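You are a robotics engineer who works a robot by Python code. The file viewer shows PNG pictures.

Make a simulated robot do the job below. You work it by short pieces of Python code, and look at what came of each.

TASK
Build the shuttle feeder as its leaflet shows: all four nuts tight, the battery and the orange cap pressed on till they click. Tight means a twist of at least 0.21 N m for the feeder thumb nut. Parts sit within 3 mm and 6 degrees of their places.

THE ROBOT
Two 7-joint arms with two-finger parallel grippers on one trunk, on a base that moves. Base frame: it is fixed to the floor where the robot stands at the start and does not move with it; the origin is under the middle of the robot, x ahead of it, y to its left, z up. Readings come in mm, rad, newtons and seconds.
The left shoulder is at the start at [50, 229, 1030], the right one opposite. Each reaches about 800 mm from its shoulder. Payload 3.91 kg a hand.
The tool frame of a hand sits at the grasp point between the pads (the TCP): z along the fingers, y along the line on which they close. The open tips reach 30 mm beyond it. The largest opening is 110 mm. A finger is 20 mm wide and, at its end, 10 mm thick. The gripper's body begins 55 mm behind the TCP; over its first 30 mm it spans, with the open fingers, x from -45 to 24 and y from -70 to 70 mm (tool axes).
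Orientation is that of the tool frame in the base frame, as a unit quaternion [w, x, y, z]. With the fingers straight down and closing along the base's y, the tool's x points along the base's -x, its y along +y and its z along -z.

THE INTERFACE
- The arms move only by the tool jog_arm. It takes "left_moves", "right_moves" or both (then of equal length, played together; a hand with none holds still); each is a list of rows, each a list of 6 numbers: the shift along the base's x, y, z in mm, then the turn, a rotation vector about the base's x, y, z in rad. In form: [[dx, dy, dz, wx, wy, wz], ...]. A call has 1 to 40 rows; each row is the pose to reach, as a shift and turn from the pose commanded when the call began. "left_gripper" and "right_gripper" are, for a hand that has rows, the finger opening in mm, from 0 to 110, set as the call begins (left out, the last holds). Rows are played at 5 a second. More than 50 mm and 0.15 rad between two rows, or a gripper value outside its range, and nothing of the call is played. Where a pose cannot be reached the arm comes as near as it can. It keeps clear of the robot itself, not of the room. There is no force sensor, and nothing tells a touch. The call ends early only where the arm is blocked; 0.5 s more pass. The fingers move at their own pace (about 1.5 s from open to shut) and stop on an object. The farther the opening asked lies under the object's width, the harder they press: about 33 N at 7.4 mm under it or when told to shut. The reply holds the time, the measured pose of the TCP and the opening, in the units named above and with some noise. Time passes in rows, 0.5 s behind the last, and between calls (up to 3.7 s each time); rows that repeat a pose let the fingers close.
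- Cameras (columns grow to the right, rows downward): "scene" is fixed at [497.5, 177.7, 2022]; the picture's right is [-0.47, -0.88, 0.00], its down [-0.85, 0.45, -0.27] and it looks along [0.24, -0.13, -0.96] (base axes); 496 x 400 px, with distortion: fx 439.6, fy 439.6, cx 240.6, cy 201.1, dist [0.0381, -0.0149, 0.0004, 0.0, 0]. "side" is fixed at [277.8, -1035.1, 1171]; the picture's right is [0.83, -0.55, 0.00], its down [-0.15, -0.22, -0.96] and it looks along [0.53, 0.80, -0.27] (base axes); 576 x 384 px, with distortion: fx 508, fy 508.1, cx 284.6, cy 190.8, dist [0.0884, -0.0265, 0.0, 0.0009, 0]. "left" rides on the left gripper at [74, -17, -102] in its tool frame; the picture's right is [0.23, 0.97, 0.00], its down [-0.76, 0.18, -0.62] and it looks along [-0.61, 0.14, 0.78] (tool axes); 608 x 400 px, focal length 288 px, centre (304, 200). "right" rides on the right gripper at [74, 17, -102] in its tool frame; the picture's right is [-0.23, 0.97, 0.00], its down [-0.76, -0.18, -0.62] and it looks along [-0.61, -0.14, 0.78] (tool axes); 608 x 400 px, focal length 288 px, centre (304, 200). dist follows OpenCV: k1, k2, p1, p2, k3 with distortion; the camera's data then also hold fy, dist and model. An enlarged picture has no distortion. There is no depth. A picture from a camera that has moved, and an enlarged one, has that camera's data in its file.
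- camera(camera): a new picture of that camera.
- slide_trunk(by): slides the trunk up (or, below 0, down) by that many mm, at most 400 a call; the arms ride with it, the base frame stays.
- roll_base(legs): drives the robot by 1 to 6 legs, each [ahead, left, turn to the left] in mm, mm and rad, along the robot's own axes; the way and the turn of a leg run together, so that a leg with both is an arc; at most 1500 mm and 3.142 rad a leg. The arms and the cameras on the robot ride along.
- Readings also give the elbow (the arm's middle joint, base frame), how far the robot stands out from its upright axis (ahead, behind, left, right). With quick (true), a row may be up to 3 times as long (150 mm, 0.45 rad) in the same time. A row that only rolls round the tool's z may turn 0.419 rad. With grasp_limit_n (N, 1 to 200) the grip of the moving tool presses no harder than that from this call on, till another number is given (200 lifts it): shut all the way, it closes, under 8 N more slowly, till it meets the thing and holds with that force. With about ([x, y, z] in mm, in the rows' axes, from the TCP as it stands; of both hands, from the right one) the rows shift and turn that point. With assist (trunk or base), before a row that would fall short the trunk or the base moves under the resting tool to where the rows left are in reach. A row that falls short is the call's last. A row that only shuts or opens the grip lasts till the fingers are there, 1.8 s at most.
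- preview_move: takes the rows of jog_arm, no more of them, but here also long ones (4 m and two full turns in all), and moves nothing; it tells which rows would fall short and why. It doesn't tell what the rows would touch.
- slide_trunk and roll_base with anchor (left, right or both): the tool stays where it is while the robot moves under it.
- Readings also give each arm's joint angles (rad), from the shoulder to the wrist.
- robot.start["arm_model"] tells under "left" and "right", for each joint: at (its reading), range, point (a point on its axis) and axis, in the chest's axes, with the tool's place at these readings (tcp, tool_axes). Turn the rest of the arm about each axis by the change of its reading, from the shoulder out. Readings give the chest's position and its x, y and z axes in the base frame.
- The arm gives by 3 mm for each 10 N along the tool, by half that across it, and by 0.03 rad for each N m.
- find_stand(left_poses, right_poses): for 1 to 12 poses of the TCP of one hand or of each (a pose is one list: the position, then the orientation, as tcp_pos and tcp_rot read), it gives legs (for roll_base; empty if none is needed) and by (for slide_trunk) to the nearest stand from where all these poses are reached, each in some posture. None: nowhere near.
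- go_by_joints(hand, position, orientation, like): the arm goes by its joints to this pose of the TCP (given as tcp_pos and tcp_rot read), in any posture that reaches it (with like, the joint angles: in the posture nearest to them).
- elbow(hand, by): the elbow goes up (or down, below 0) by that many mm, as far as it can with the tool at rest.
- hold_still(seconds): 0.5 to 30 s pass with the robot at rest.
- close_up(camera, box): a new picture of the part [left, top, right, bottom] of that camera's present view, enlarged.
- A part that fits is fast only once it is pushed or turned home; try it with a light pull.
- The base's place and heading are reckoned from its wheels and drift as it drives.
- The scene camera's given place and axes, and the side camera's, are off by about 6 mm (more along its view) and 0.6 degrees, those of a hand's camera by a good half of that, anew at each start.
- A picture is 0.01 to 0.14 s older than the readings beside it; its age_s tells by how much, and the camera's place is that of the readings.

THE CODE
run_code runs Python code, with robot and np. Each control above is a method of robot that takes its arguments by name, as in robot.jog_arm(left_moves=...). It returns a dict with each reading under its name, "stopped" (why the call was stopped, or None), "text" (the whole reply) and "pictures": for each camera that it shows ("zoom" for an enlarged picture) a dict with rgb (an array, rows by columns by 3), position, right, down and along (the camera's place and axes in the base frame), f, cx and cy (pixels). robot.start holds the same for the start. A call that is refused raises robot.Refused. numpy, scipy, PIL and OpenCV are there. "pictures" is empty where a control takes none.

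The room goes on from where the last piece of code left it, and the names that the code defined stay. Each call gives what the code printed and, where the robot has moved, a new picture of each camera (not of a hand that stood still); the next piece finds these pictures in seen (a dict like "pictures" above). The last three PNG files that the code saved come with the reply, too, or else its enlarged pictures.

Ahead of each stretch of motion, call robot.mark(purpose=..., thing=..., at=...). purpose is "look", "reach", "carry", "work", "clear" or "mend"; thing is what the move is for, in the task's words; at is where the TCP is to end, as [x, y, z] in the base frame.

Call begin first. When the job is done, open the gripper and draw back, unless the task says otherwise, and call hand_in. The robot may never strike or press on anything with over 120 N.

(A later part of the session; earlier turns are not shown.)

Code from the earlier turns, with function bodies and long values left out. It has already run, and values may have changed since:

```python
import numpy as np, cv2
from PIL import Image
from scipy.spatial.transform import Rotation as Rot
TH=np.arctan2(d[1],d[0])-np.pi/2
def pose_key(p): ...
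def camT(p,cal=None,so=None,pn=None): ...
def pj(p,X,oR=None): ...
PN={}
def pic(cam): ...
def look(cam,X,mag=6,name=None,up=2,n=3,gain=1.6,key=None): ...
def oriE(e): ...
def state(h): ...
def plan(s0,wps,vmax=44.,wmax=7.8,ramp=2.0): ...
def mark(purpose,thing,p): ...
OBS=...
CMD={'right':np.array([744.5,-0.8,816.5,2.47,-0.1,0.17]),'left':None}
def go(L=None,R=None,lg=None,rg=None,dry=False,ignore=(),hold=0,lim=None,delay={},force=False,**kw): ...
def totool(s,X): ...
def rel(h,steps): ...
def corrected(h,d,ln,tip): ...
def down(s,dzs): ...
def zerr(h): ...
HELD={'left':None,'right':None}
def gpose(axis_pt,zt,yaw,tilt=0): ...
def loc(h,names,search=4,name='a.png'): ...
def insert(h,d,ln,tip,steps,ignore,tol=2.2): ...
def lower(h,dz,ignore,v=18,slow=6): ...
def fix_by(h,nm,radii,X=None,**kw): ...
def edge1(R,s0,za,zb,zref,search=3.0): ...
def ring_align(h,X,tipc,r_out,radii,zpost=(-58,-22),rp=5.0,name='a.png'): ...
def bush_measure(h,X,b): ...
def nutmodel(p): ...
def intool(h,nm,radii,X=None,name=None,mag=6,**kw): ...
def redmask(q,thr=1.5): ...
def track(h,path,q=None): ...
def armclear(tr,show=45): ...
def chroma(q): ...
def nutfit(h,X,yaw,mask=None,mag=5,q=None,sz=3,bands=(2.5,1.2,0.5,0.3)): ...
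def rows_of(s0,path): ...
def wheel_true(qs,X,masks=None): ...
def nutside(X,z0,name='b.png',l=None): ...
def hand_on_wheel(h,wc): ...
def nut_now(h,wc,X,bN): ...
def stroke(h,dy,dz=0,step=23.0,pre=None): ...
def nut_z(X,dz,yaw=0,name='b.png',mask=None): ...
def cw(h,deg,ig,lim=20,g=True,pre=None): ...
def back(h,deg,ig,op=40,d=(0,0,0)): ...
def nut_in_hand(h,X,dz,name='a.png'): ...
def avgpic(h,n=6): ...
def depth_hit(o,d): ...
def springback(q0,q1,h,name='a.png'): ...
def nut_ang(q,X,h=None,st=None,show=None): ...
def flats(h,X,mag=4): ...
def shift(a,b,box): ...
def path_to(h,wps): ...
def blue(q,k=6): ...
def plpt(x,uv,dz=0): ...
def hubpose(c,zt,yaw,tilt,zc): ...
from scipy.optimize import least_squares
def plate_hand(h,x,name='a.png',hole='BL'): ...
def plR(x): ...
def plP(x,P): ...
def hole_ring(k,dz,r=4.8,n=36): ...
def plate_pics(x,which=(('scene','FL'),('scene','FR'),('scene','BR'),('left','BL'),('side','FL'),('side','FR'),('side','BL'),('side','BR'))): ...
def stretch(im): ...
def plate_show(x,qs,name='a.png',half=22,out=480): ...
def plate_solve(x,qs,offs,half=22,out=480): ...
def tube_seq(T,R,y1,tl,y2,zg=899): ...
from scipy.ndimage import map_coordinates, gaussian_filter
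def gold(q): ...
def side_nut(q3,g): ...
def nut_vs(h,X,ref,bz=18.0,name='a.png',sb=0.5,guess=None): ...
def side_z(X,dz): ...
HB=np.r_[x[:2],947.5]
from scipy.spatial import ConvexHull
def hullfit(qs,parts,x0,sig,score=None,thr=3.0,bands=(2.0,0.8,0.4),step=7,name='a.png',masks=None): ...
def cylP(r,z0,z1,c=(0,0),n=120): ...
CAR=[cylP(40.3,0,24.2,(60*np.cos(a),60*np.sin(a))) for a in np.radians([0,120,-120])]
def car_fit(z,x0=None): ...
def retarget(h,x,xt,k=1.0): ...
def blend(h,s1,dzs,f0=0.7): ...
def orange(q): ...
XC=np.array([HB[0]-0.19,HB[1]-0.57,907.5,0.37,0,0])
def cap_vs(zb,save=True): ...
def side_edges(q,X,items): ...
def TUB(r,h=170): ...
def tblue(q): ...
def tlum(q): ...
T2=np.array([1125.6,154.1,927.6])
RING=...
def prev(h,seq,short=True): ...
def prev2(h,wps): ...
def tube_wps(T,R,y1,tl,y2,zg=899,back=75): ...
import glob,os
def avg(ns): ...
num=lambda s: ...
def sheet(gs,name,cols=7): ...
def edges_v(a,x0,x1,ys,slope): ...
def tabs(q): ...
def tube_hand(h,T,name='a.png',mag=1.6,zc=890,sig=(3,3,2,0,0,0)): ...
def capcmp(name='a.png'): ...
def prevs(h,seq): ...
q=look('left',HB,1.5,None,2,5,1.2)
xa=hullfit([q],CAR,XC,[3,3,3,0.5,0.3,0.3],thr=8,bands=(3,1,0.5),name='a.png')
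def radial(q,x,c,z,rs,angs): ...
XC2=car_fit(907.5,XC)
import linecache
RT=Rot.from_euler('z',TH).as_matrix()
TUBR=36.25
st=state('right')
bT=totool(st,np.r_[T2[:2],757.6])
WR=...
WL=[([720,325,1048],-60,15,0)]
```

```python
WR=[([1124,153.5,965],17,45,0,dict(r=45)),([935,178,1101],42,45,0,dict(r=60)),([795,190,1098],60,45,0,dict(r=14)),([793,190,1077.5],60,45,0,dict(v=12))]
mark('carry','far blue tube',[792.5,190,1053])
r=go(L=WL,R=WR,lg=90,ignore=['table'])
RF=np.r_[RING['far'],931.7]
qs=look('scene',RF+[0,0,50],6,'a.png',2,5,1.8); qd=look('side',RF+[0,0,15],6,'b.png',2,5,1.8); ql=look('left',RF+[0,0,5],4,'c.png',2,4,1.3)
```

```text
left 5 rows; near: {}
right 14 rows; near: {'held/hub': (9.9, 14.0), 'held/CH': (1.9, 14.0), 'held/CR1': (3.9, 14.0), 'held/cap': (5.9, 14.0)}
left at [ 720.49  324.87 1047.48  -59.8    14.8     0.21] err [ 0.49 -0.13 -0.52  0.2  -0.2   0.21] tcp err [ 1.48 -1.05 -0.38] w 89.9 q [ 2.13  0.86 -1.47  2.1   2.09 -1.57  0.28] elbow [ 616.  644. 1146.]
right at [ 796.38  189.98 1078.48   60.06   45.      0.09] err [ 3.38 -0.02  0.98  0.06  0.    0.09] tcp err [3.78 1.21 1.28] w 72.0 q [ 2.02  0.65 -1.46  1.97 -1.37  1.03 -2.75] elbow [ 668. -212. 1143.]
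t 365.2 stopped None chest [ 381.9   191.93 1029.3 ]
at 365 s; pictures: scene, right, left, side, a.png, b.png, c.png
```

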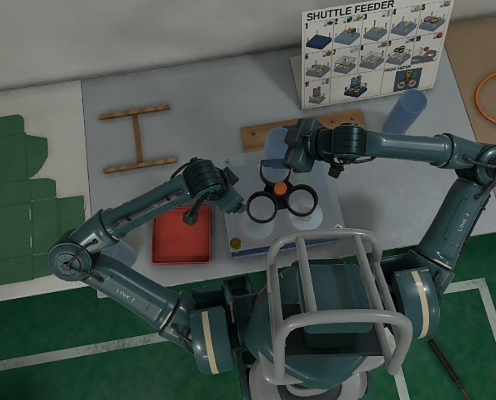

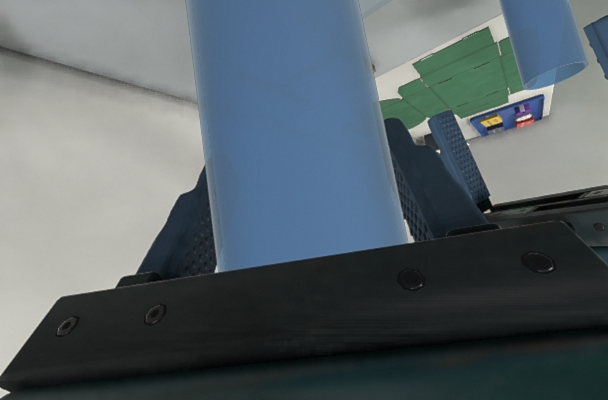

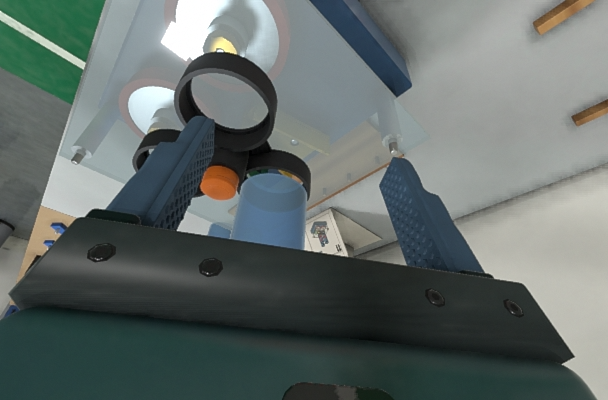

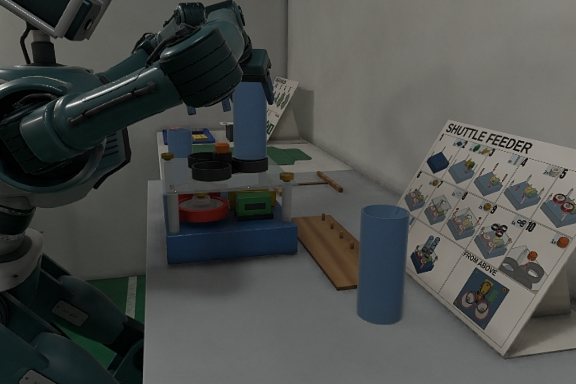

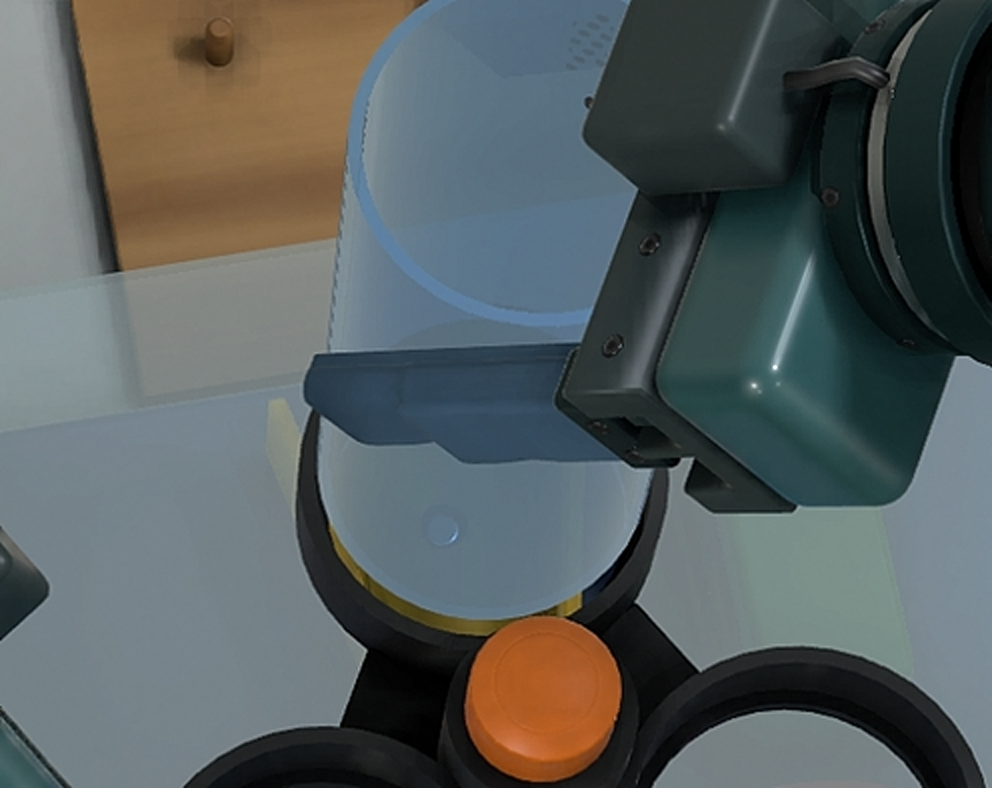

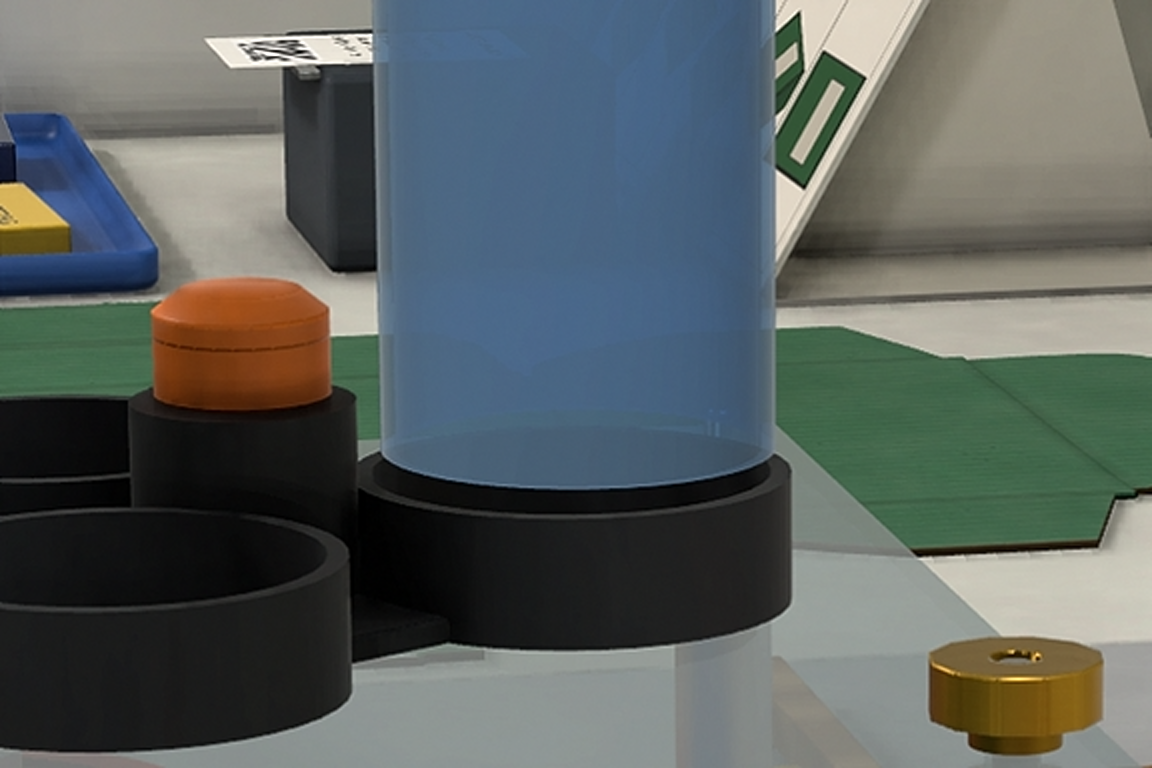

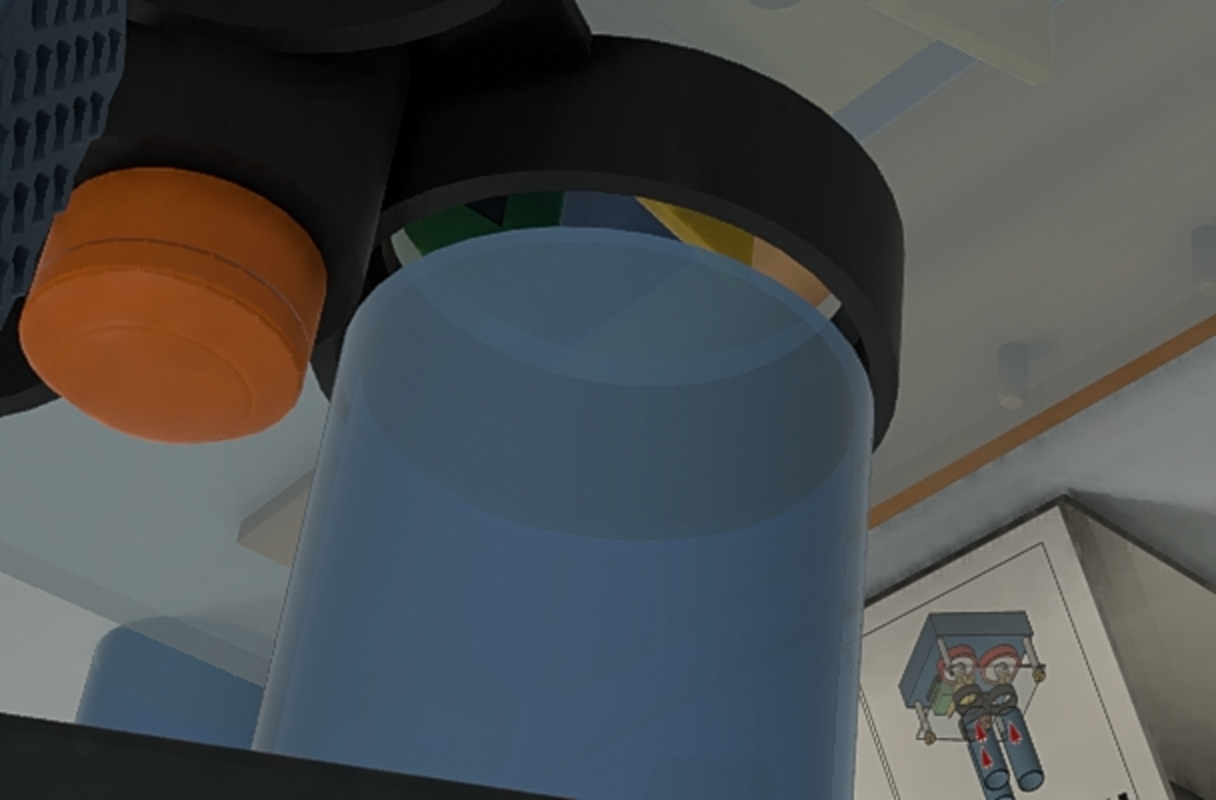

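```python
import io,contextlib
def quiet(f,*a,**k):
    with contextlib.redirect_stdout(io.StringIO()): return f(*a,**k)
def xf(xv,P):  # true frame -> the frame in which this camera sees the carousel
    return (np.asarray(P)-XC[:3])@plR(XC)@plR(xv).T+xv[:3]
def rimfit(views,x0,sig=(3,3,3,0,1,1),bands=(2.5,1.0,0.5),name='a.png',zmax=150,show=True):
    x=np.array(x0,float); sig=np.array(sig,float); fr=sig>0; P=cylP(TUBR,0,zmax,(0,0),180)
    Gs=[gaussian_filter(q['rgb'].astype(float),(1.2,1.2,0)) for q,_ in views]
    for band in bands:
        S=[]
        for iq,((q,xv),G) in enumerate(zip(views,Gs)):
            o=camT(q)[0]; w=np.cross(x[:3]-o,[0,0,1.]); sc=np.linalg.norm(pj(q,x[:3]+w/np.linalg.norm(w))-pj(q,x[:3]))
            uv=pj(q,xf(xv,plP(x,P))); H=ConvexHull(uv).vertices; A=[];N=[]; acc=0
            for i,j in zip(H,np.roll(H,-1)):
                d=uv[j]-uv[i]; L=np.linalg.norm(d); n=np.array([d[1],-d[0]])/L
                while acc<L: A.append(P[i]+(P[j]-P[i])*acc/L); N.append(n); acc+=6
                acc-=L
            A=np.array(A); N=np.array(N); k=A[:,2]<zmax-1; A=A[k]; N=N[k]; U=pj(q,xf(xv,plP(x,A))); s=np.arange(-band*sc,band*sc+.01,0.25)
            Wd=U[:,None]+s[None,:,None]*N[:,None]; ok=(Wd[...,0].min(1)>2)&(Wd[...,1].min(1)>2)&(Wd[...,0].max(1)<G.shape[1]-3)&(Wd[...,1].max(1)<G.shape[0]-3)
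            p=map_coordinates(G@[0.3,0.59,0.11],[Wd[...,1],Wd[...,0]],order=1,mode='nearest'); g=np.gradient(p,axis=1)*4
            g=np.where((A[:,2]<0.5)[:,None],-g,abs(g)); k=g.argmax(1); gm=g.max(1); ok&=(gm>3)&(k>0)&(k<len(s)-1)
            S.append((iq,A[ok],N[ok],(U+s[k][:,None]*N)[ok],sc))
        res=lambda z,iq,A,N,E,sc:((pj(views[iq][0],xf(views[iq][1],plP(z,A)))-E)*N).sum(1)/sc
        def f(y):
            z=x.copy(); z[fr]=y
            return np.concatenate([res(z,*t)/np.where(t[1][:,2]<0.5,0.1,0.2) for t in S if len(t[1])]+[(y-np.array(x0)[fr])/sig[fr]])
        x[fr]=least_squares(f,x[fr],loss='cauchy',f_scale=1.5).x
    ims=[]
    for t in S:
        q,xv=views[t[0]]; im=q['rgb'].copy(); e=res(x,*t); b=t[1][:,2]<0.5
        if show: print('  view',t[0],'rim n',b.sum(),'med',np.median(e[b]).round(2) if b.any() else None,'mad',np.median(abs(e[b])).round(2) if b.any() else None,'| wall n',(~b).sum(),'med',np.median(e[~b]).round(2) if (~b).any() else None)
        for u,v in zip(pj(q,xf(xv,plP(x,t[1]))),e): cv2.circle(im,tuple(int(round(c)) for c in u),2,(0,255,255) if abs(v)<0.25 else (255,0,0),-1)
        ims.append(cv2.resize(im,(800,int(im.shape[0]*800/im.shape[1])),interpolation=cv2.INTER_AREA))
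    if name: Image.fromarray(np.vstack(ims)).save(name)
    return x
def fixed_view(cam,X):
    q=look(cam,X,6,None,2,5,1.8); xv=quiet(hullfit,[q],CAR,XC,[0.3,0.3,0.3,0,0,0],thr=8,bands=(1.5,0.8,0.5),name='c.png'); print(cam,'ring seen off by',(xv-XC)[:3]); return q,xv
def hand_view(h,X,mag=4,wide=2.2,Xw=None):
    PN.pop(pose_key(pic(h)),None)
    qw=look(h,HB if Xw is None else Xw,wide,None,2,4,1.3); xv=hullfit([qw],CAR,XC,[3,3,3,0.5,0.4,0.4],thr=8,bands=(3,1,0.5),name='b.png'); print(h,'carousel seen off by',xv-XC)
    return look(h,X,mag,None,2,4,1.3),xv
Vs=fixed_view('scene',RF+[0,0,30]); Vd=fixed_view('side',RF+[0,0,25]); Vl=hand_view('left',RF+[0,0,5],Xw=HB+[0,20,-20])
x0=[*(RF[:2]+[0.5,0]),936.5,0,0,0]
for nm,vs in (('scene+side',[Vs,Vd]),('left+side',[Vl,Vd]),('left+scene',[Vl,Vs]),('all',[Vs,Vd,Vl])):
    x=rimfit(vs,x0,show=nm=='all'); print(nm,x-np.r_[RF,0,0,0])
```

```text
scene ring seen off by [-0.44  0.15  0.86]
side ring seen off by [-0.2   0.03 -0.2 ]
  n 220 median -0.0 mad 0.063
left carousel seen off by [-0.47 -1.15 -0.1  -0.03  0.03  0.08]
scene+side [ 1.58  0.08  4.39  0.   -0.07  0.43]
left+side [ 1.66  0.2   4.27  0.   -0.01  0.21]
left+scene [1.69 0.02 3.76 0.   0.59 0.6 ]
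  view 0 rim n 79 med -0.0 mad 0.05 | wall n 37 med 0.07
  view 1 rim n 69 med -0.02 mad 0.05 | wall n 161 med 0.07
  view 2 rim n 87 med 0.02 mad 0.04 | wall n 125 med 0.09
all [ 1.68  0.08  4.23  0.   -0.04  0.11]
at 365 s; pictures: c.png, b.png, a.png
```

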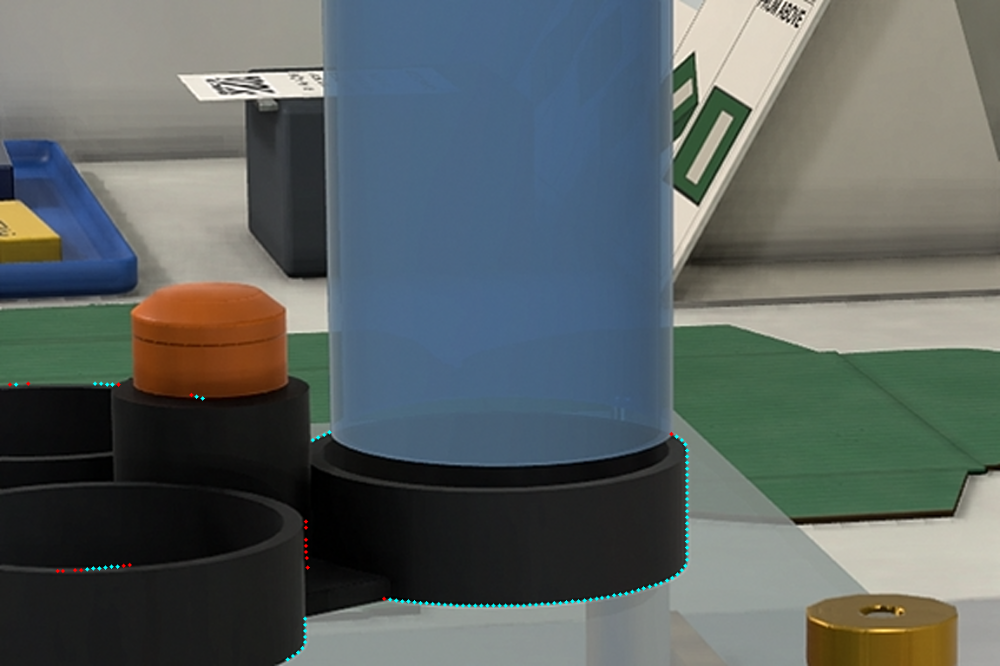

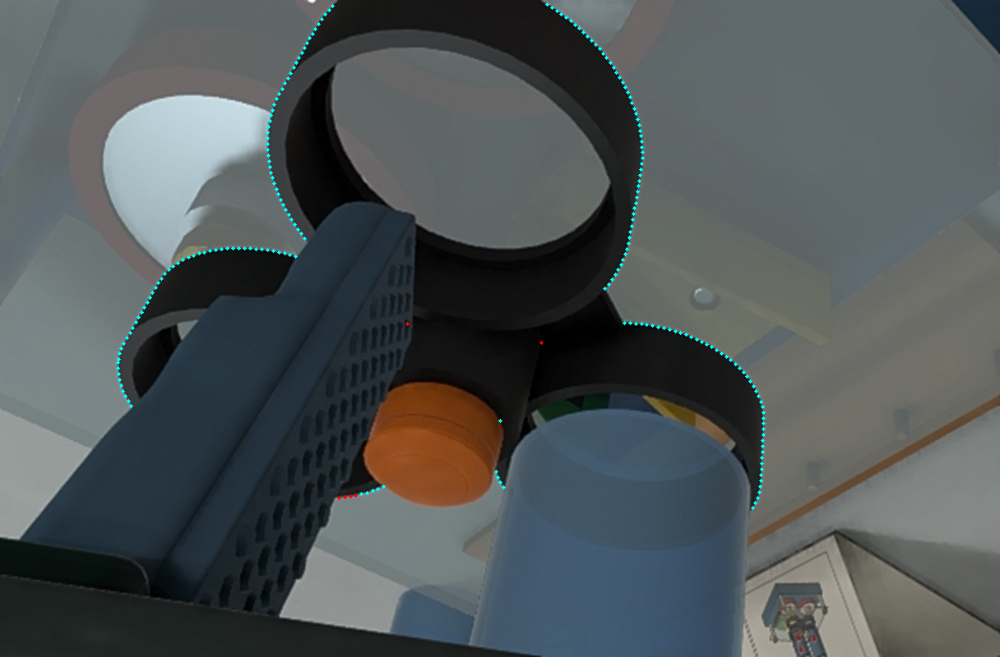

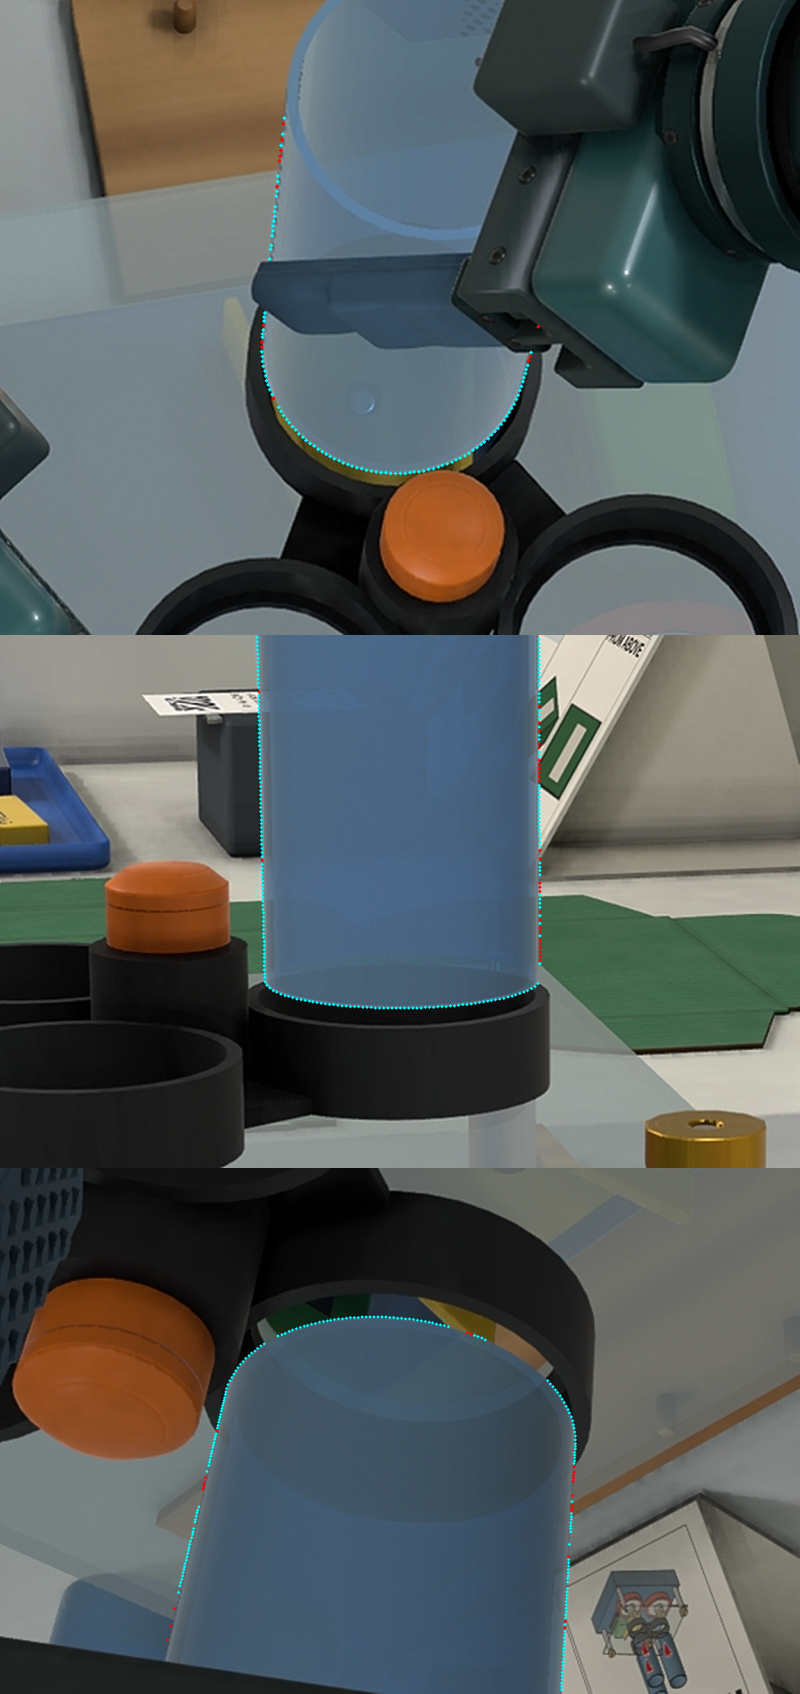

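```python
IGT=['hub','CH','CR1','CR2','CR3','cap','pin','plate']
r=go(R=rel('right',[(-1.2,-0.1,-1.5),(-1.7,-0.1,-3.0)]),ignore=IGT)
def tube_vs(RR,h=None,z=933,cams=('scene','side'),Xw=None,mag=4):
    V=[fixed_view(c,RR+[0,0,25]) for c in cams]
    if h: V.append(hand_view(h,RR+[0,0,5],mag,Xw=Xw))
    x=rimfit(V,[*RR[:2],z,0,0,0]); print('tube minus ring',x-np.r_[RR,0,0,0]); return x-np.r_[RR,0,0,0]
d=tube_vs(RF,'left',933,Xw=HB+[0,20,-20]); print(zerr('right'))
```

```text
right 2 rows; near: {}
right at [ 793.24  191.61 1075.17   60.23   45.04    0.04] err [1.94 1.71 0.67 0.23 0.04 0.04] tcp err [1.27 1.89 1.08] w 72.0 q [ 2.03  0.66 -1.48  1.99 -1.37  1.02 -2.74] elbow [ 665. -210. 1147.]
t 366.4 stopped None chest [ 381.9   191.93 1029.5 ]
scene ring seen off by [-0.37  0.1   0.55]
side ring seen off by [-0.2   0.02 -0.19]
  n 219 median 0.01 mad 0.049
left carousel seen off by [-0.46 -1.12 -0.04 -0.03  0.01  0.05]
  view 0 rim n 70 med -0.0 mad 0.06 | wall n 35 med 0.0
  view 1 rim n 71 med -0.02 mad 0.05 | wall n 158 med 0.08
  view 2 rim n 76 med 0.03 mad 0.06 | wall n 134 med 0.07
tube minus ring [-0.82  0.2   0.66  0.    0.02  0.09]
0.8763992074545968
at 366 s; pictures: scene, right, side, c.png, b.png, a.png
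```

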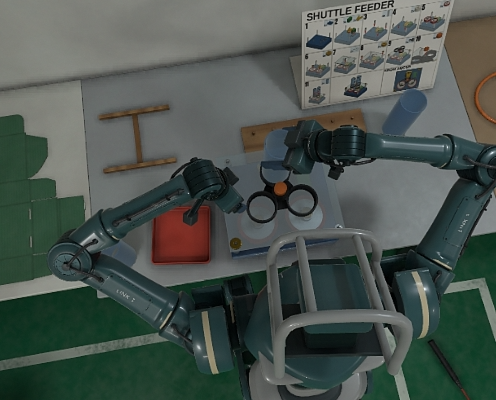

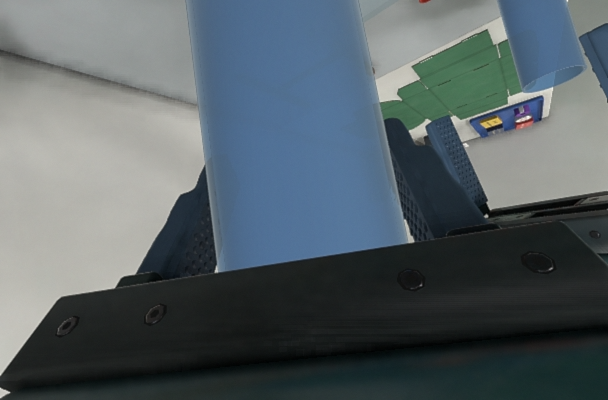

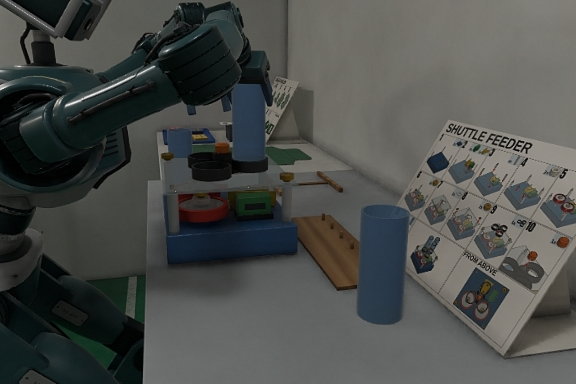

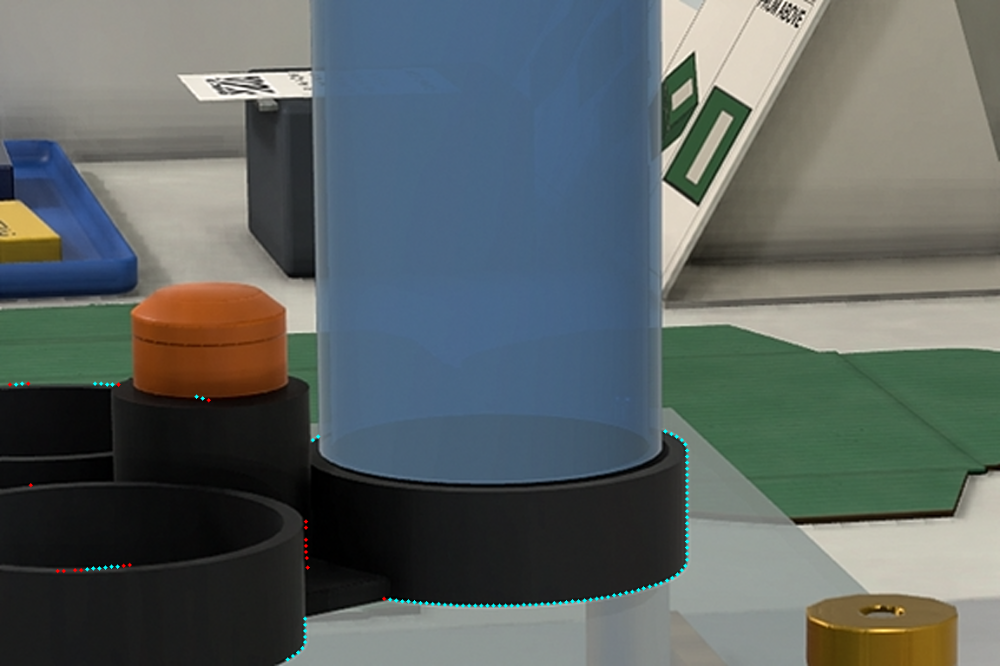

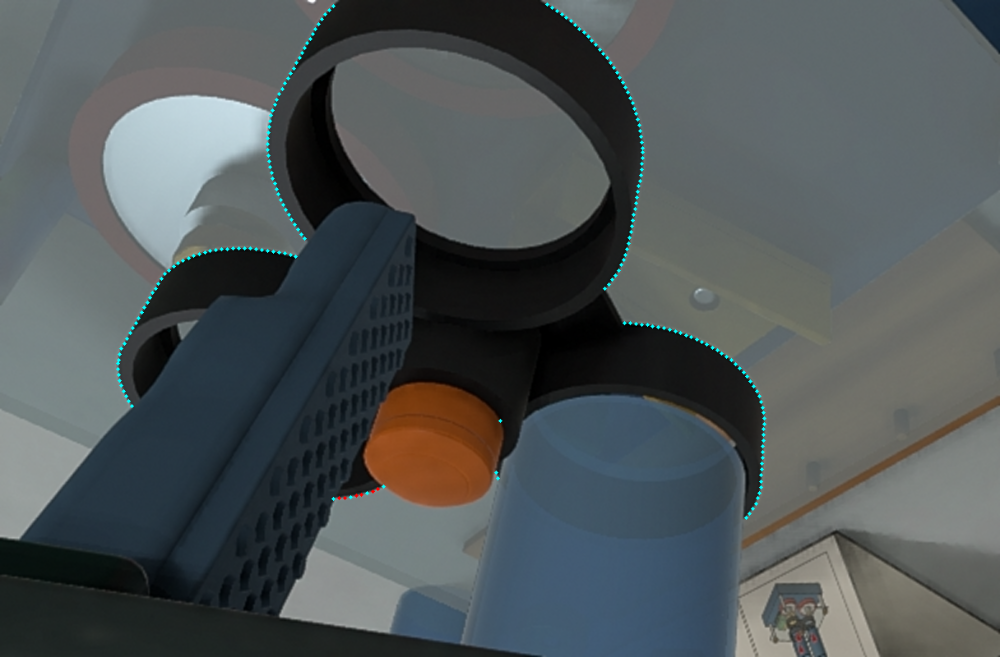

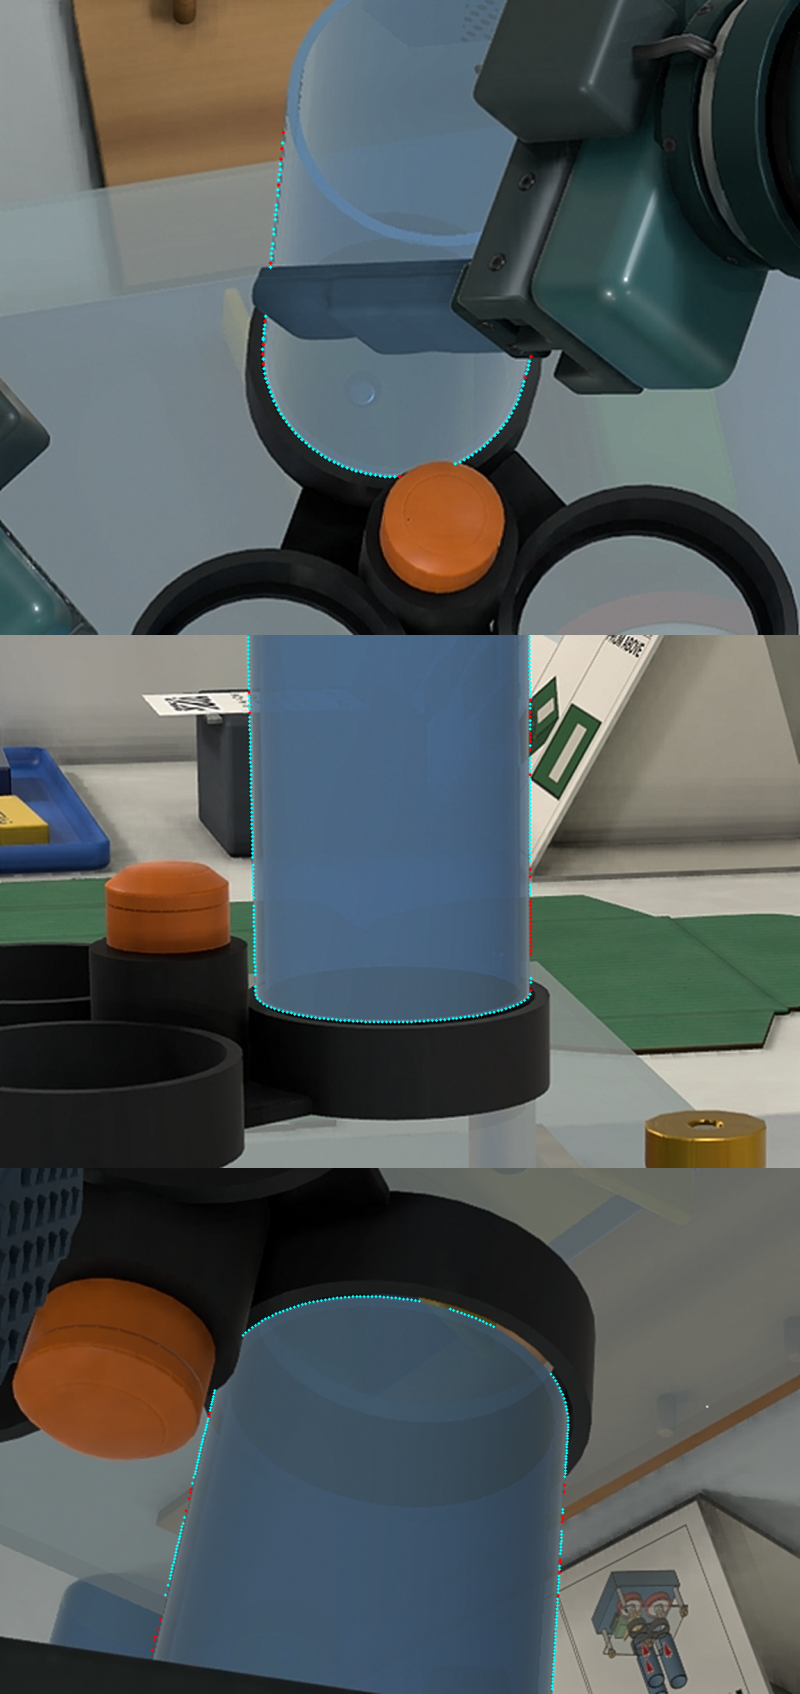

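```python
r=go(R=rel('right',[(0.95,-0.2,0),(0.95,-0.2,-0.8),(0.95,-0.2,-3.8)]),ignore=IGT)
def tube_wall(RR,z):
    q=look('side',RR+[0,0,25],6,'a.png',2,5,1.8); return q
q=look('side',RF+[0,0,10],6,'a.png',2,5,2.0); q=look('left',RF+[0,0,5],4,'b.png',2,4,1.5); print(zerr('right'))
```

```text
right 3 rows; near: {}
right at [ 794.66  190.42 1073.35   60.57   45.17   -0.4 ] err [ 2.41  0.72  2.65  0.57  0.17 -0.4 ] tcp err [ 1.22 -0.24  3.18] w 72.0 q [ 2.03  0.66 -1.48  2.   -1.37  1.01 -2.74] elbow [ 662. -214. 1142.]
t 367.4 stopped None chest [ 381.75  192.09 1029.6 ]
2.9131888999809235
at 367 s; pictures: scene, side, a.png, b.png
```

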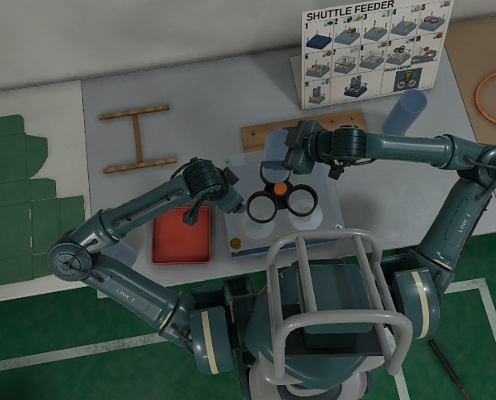

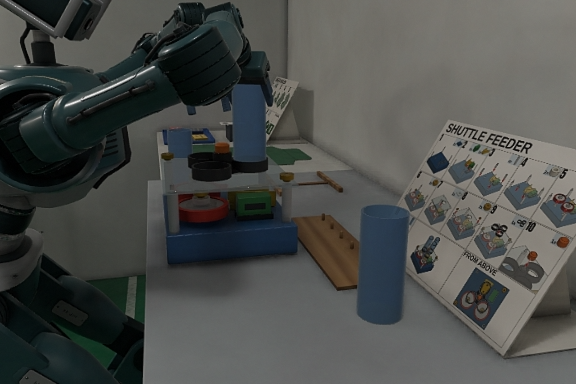

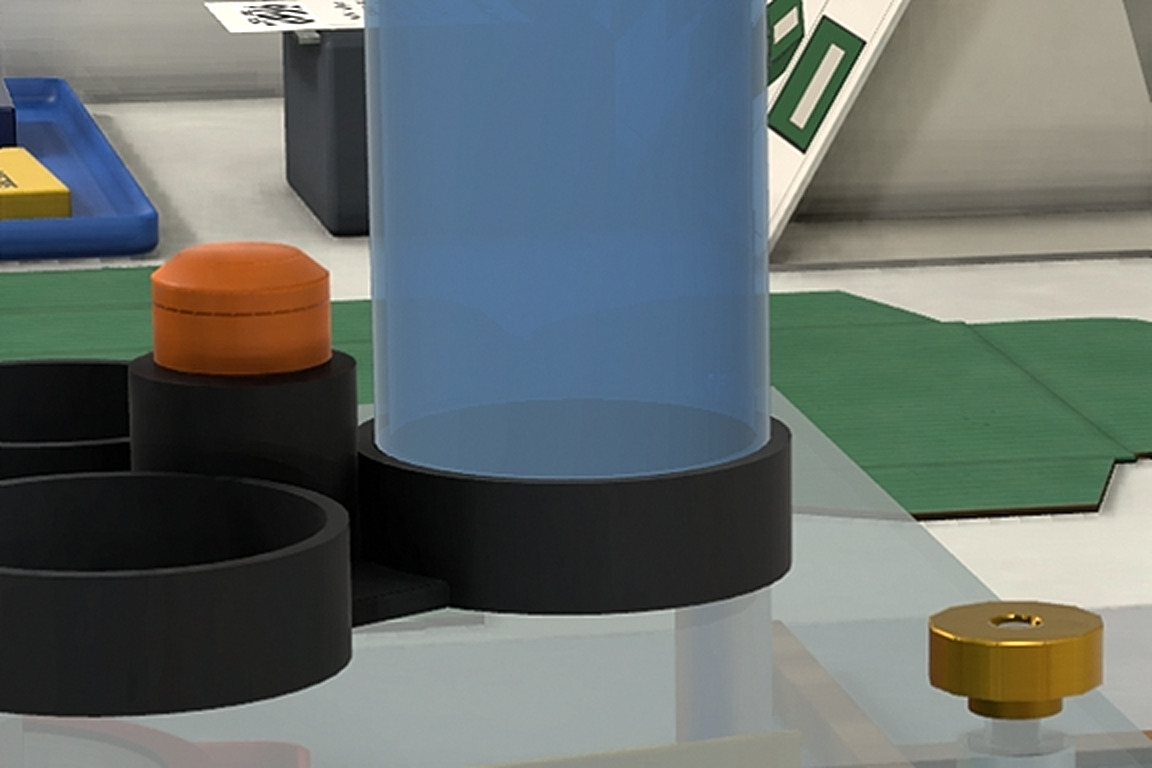

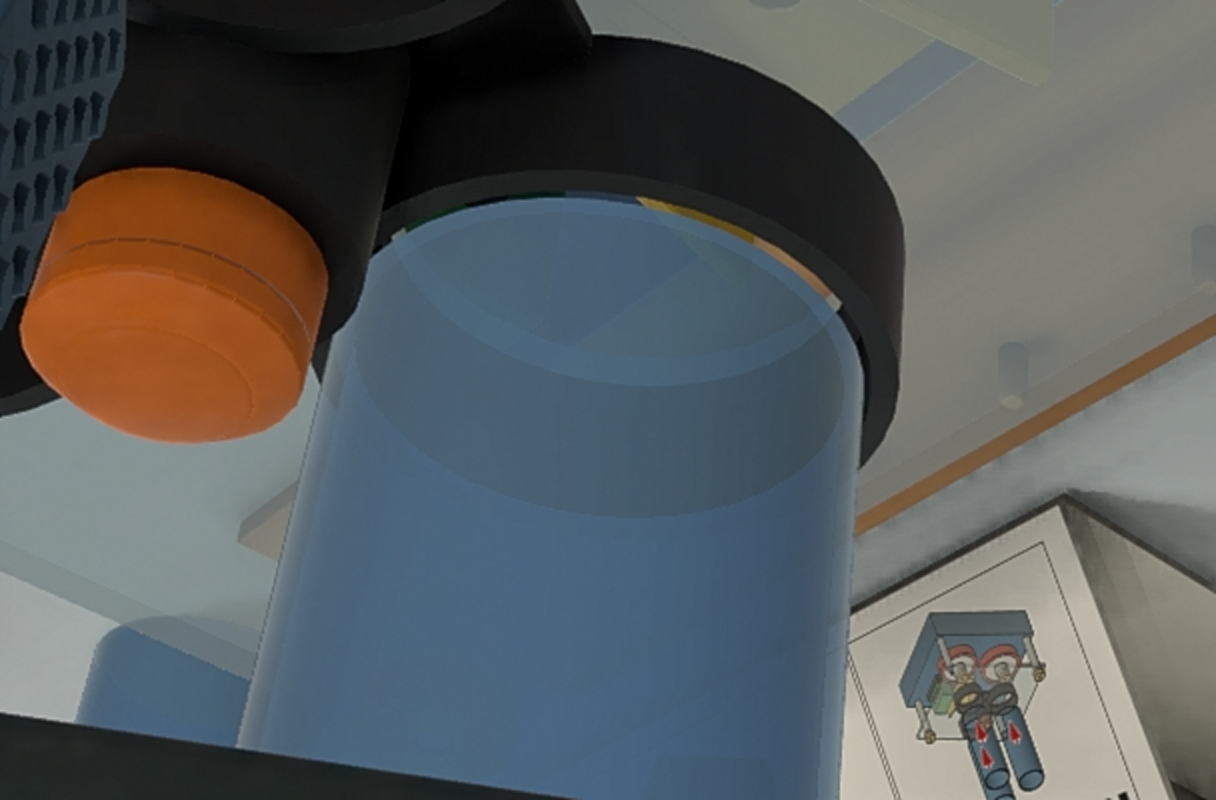

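```python
d=tube_vs(RF,'left',931.7,Xw=HB+[0,20,-20])
```

```text
scene ring seen off by [-0.42  0.12  0.69]
side ring seen off by [-0.18  0.04 -0.2 ]
  n 217 median -0.0 mad 0.054
left carousel seen off by [-0.54 -1.11 -0.12 -0.04  0.04  0.06]
  view 0 rim n 65 med 0.03 mad 0.07 | wall n 34 med 0.08
  view 1 rim n 70 med -0.03 mad 0.08 | wall n 167 med 0.06
  view 2 rim n 78 med 0.03 mad 0.05 | wall n 130 med 0.06
tube minus ring [ 0.39 -1.   -0.16  0.   -0.38 -0.03]
at 367 s; pictures: c.png, b.png, a.png
```

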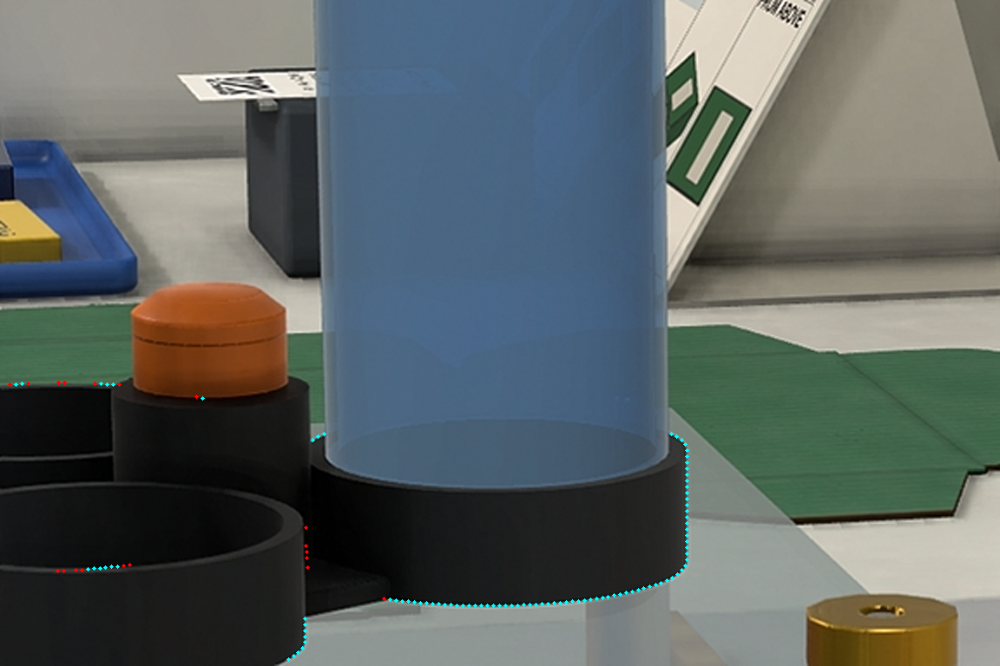

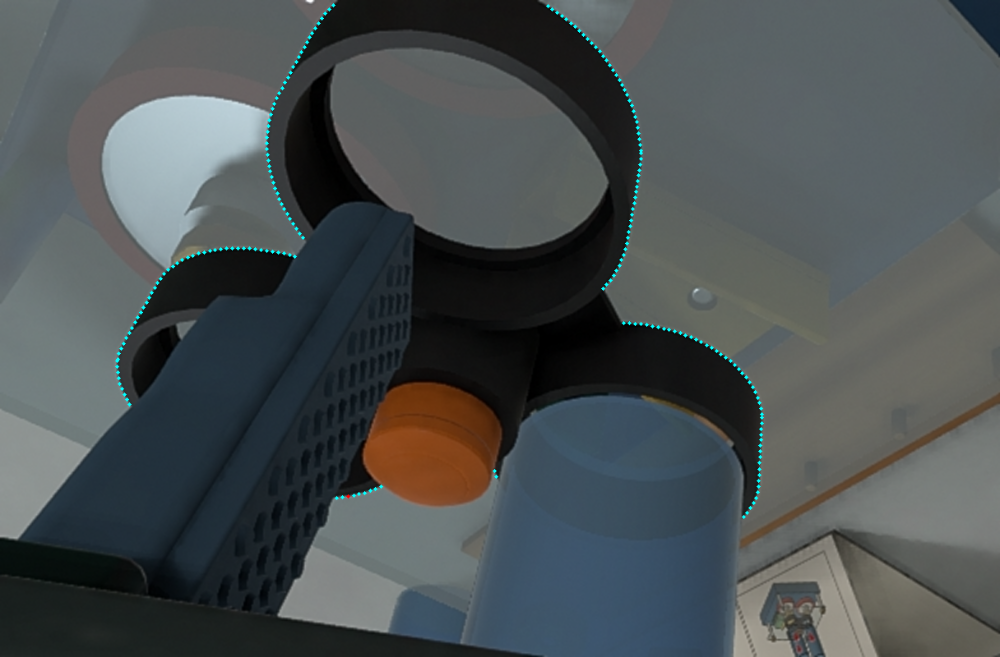

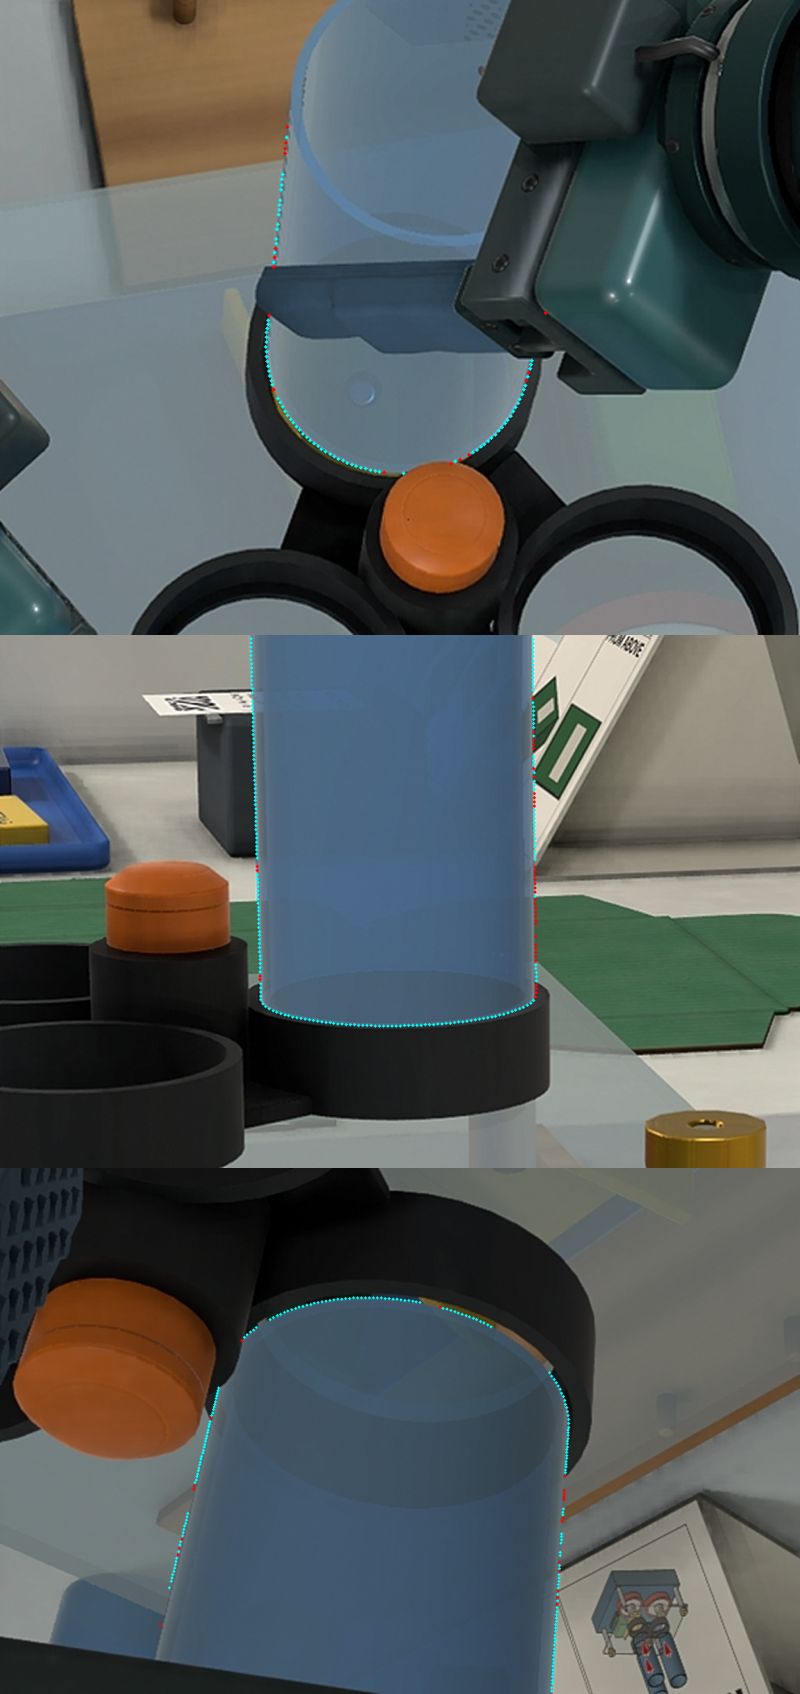

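```python
r=go(R=rel('right',[(0,0.2,2.2),(-0.05,0.7,3.6)]),ignore=IGT)
d=tube_vs(RF,'left',932.3,Xw=HB+[0,20,-20]); print(zerr('right'))
for n in 'bc': os.remove(n+'.png')
```

```text
right 2 rows; near: {}
right at [ 794.12  190.77 1074.64   60.05   45.09    0.21] err [1.92 0.37 0.34 0.05 0.09 0.21] tcp err [2.3  2.26 0.88] w 72.0 q [ 2.03  0.66 -1.47  1.98 -1.36  1.02 -2.74] elbow [ 662. -213. 1148.]
t 368.1 stopped None chest [ 381.9   191.93 1029.5 ]
scene ring seen off by [-0.44  0.13  0.75]
side ring seen off by [-0.21  0.03 -0.2 ]
  n 220 median -0.0 mad 0.053
left carousel seen off by [-0.53 -1.14 -0.11 -0.04  0.03  0.08]
  view 0 rim n 56 med 0.0 mad 0.08 | wall n 36 med 0.08
  view 1 rim n 71 med -0.01 mad 0.04 | wall n 162 med 0.1
  view 2 rim n 78 med 0.04 mad 0.06 | wall n 135 med 0.07
tube minus ring [-0.19  0.03  1.28  0.    0.06  0.07]
0.6095914208099202
at 368 s; pictures: scene, side, a.png
```

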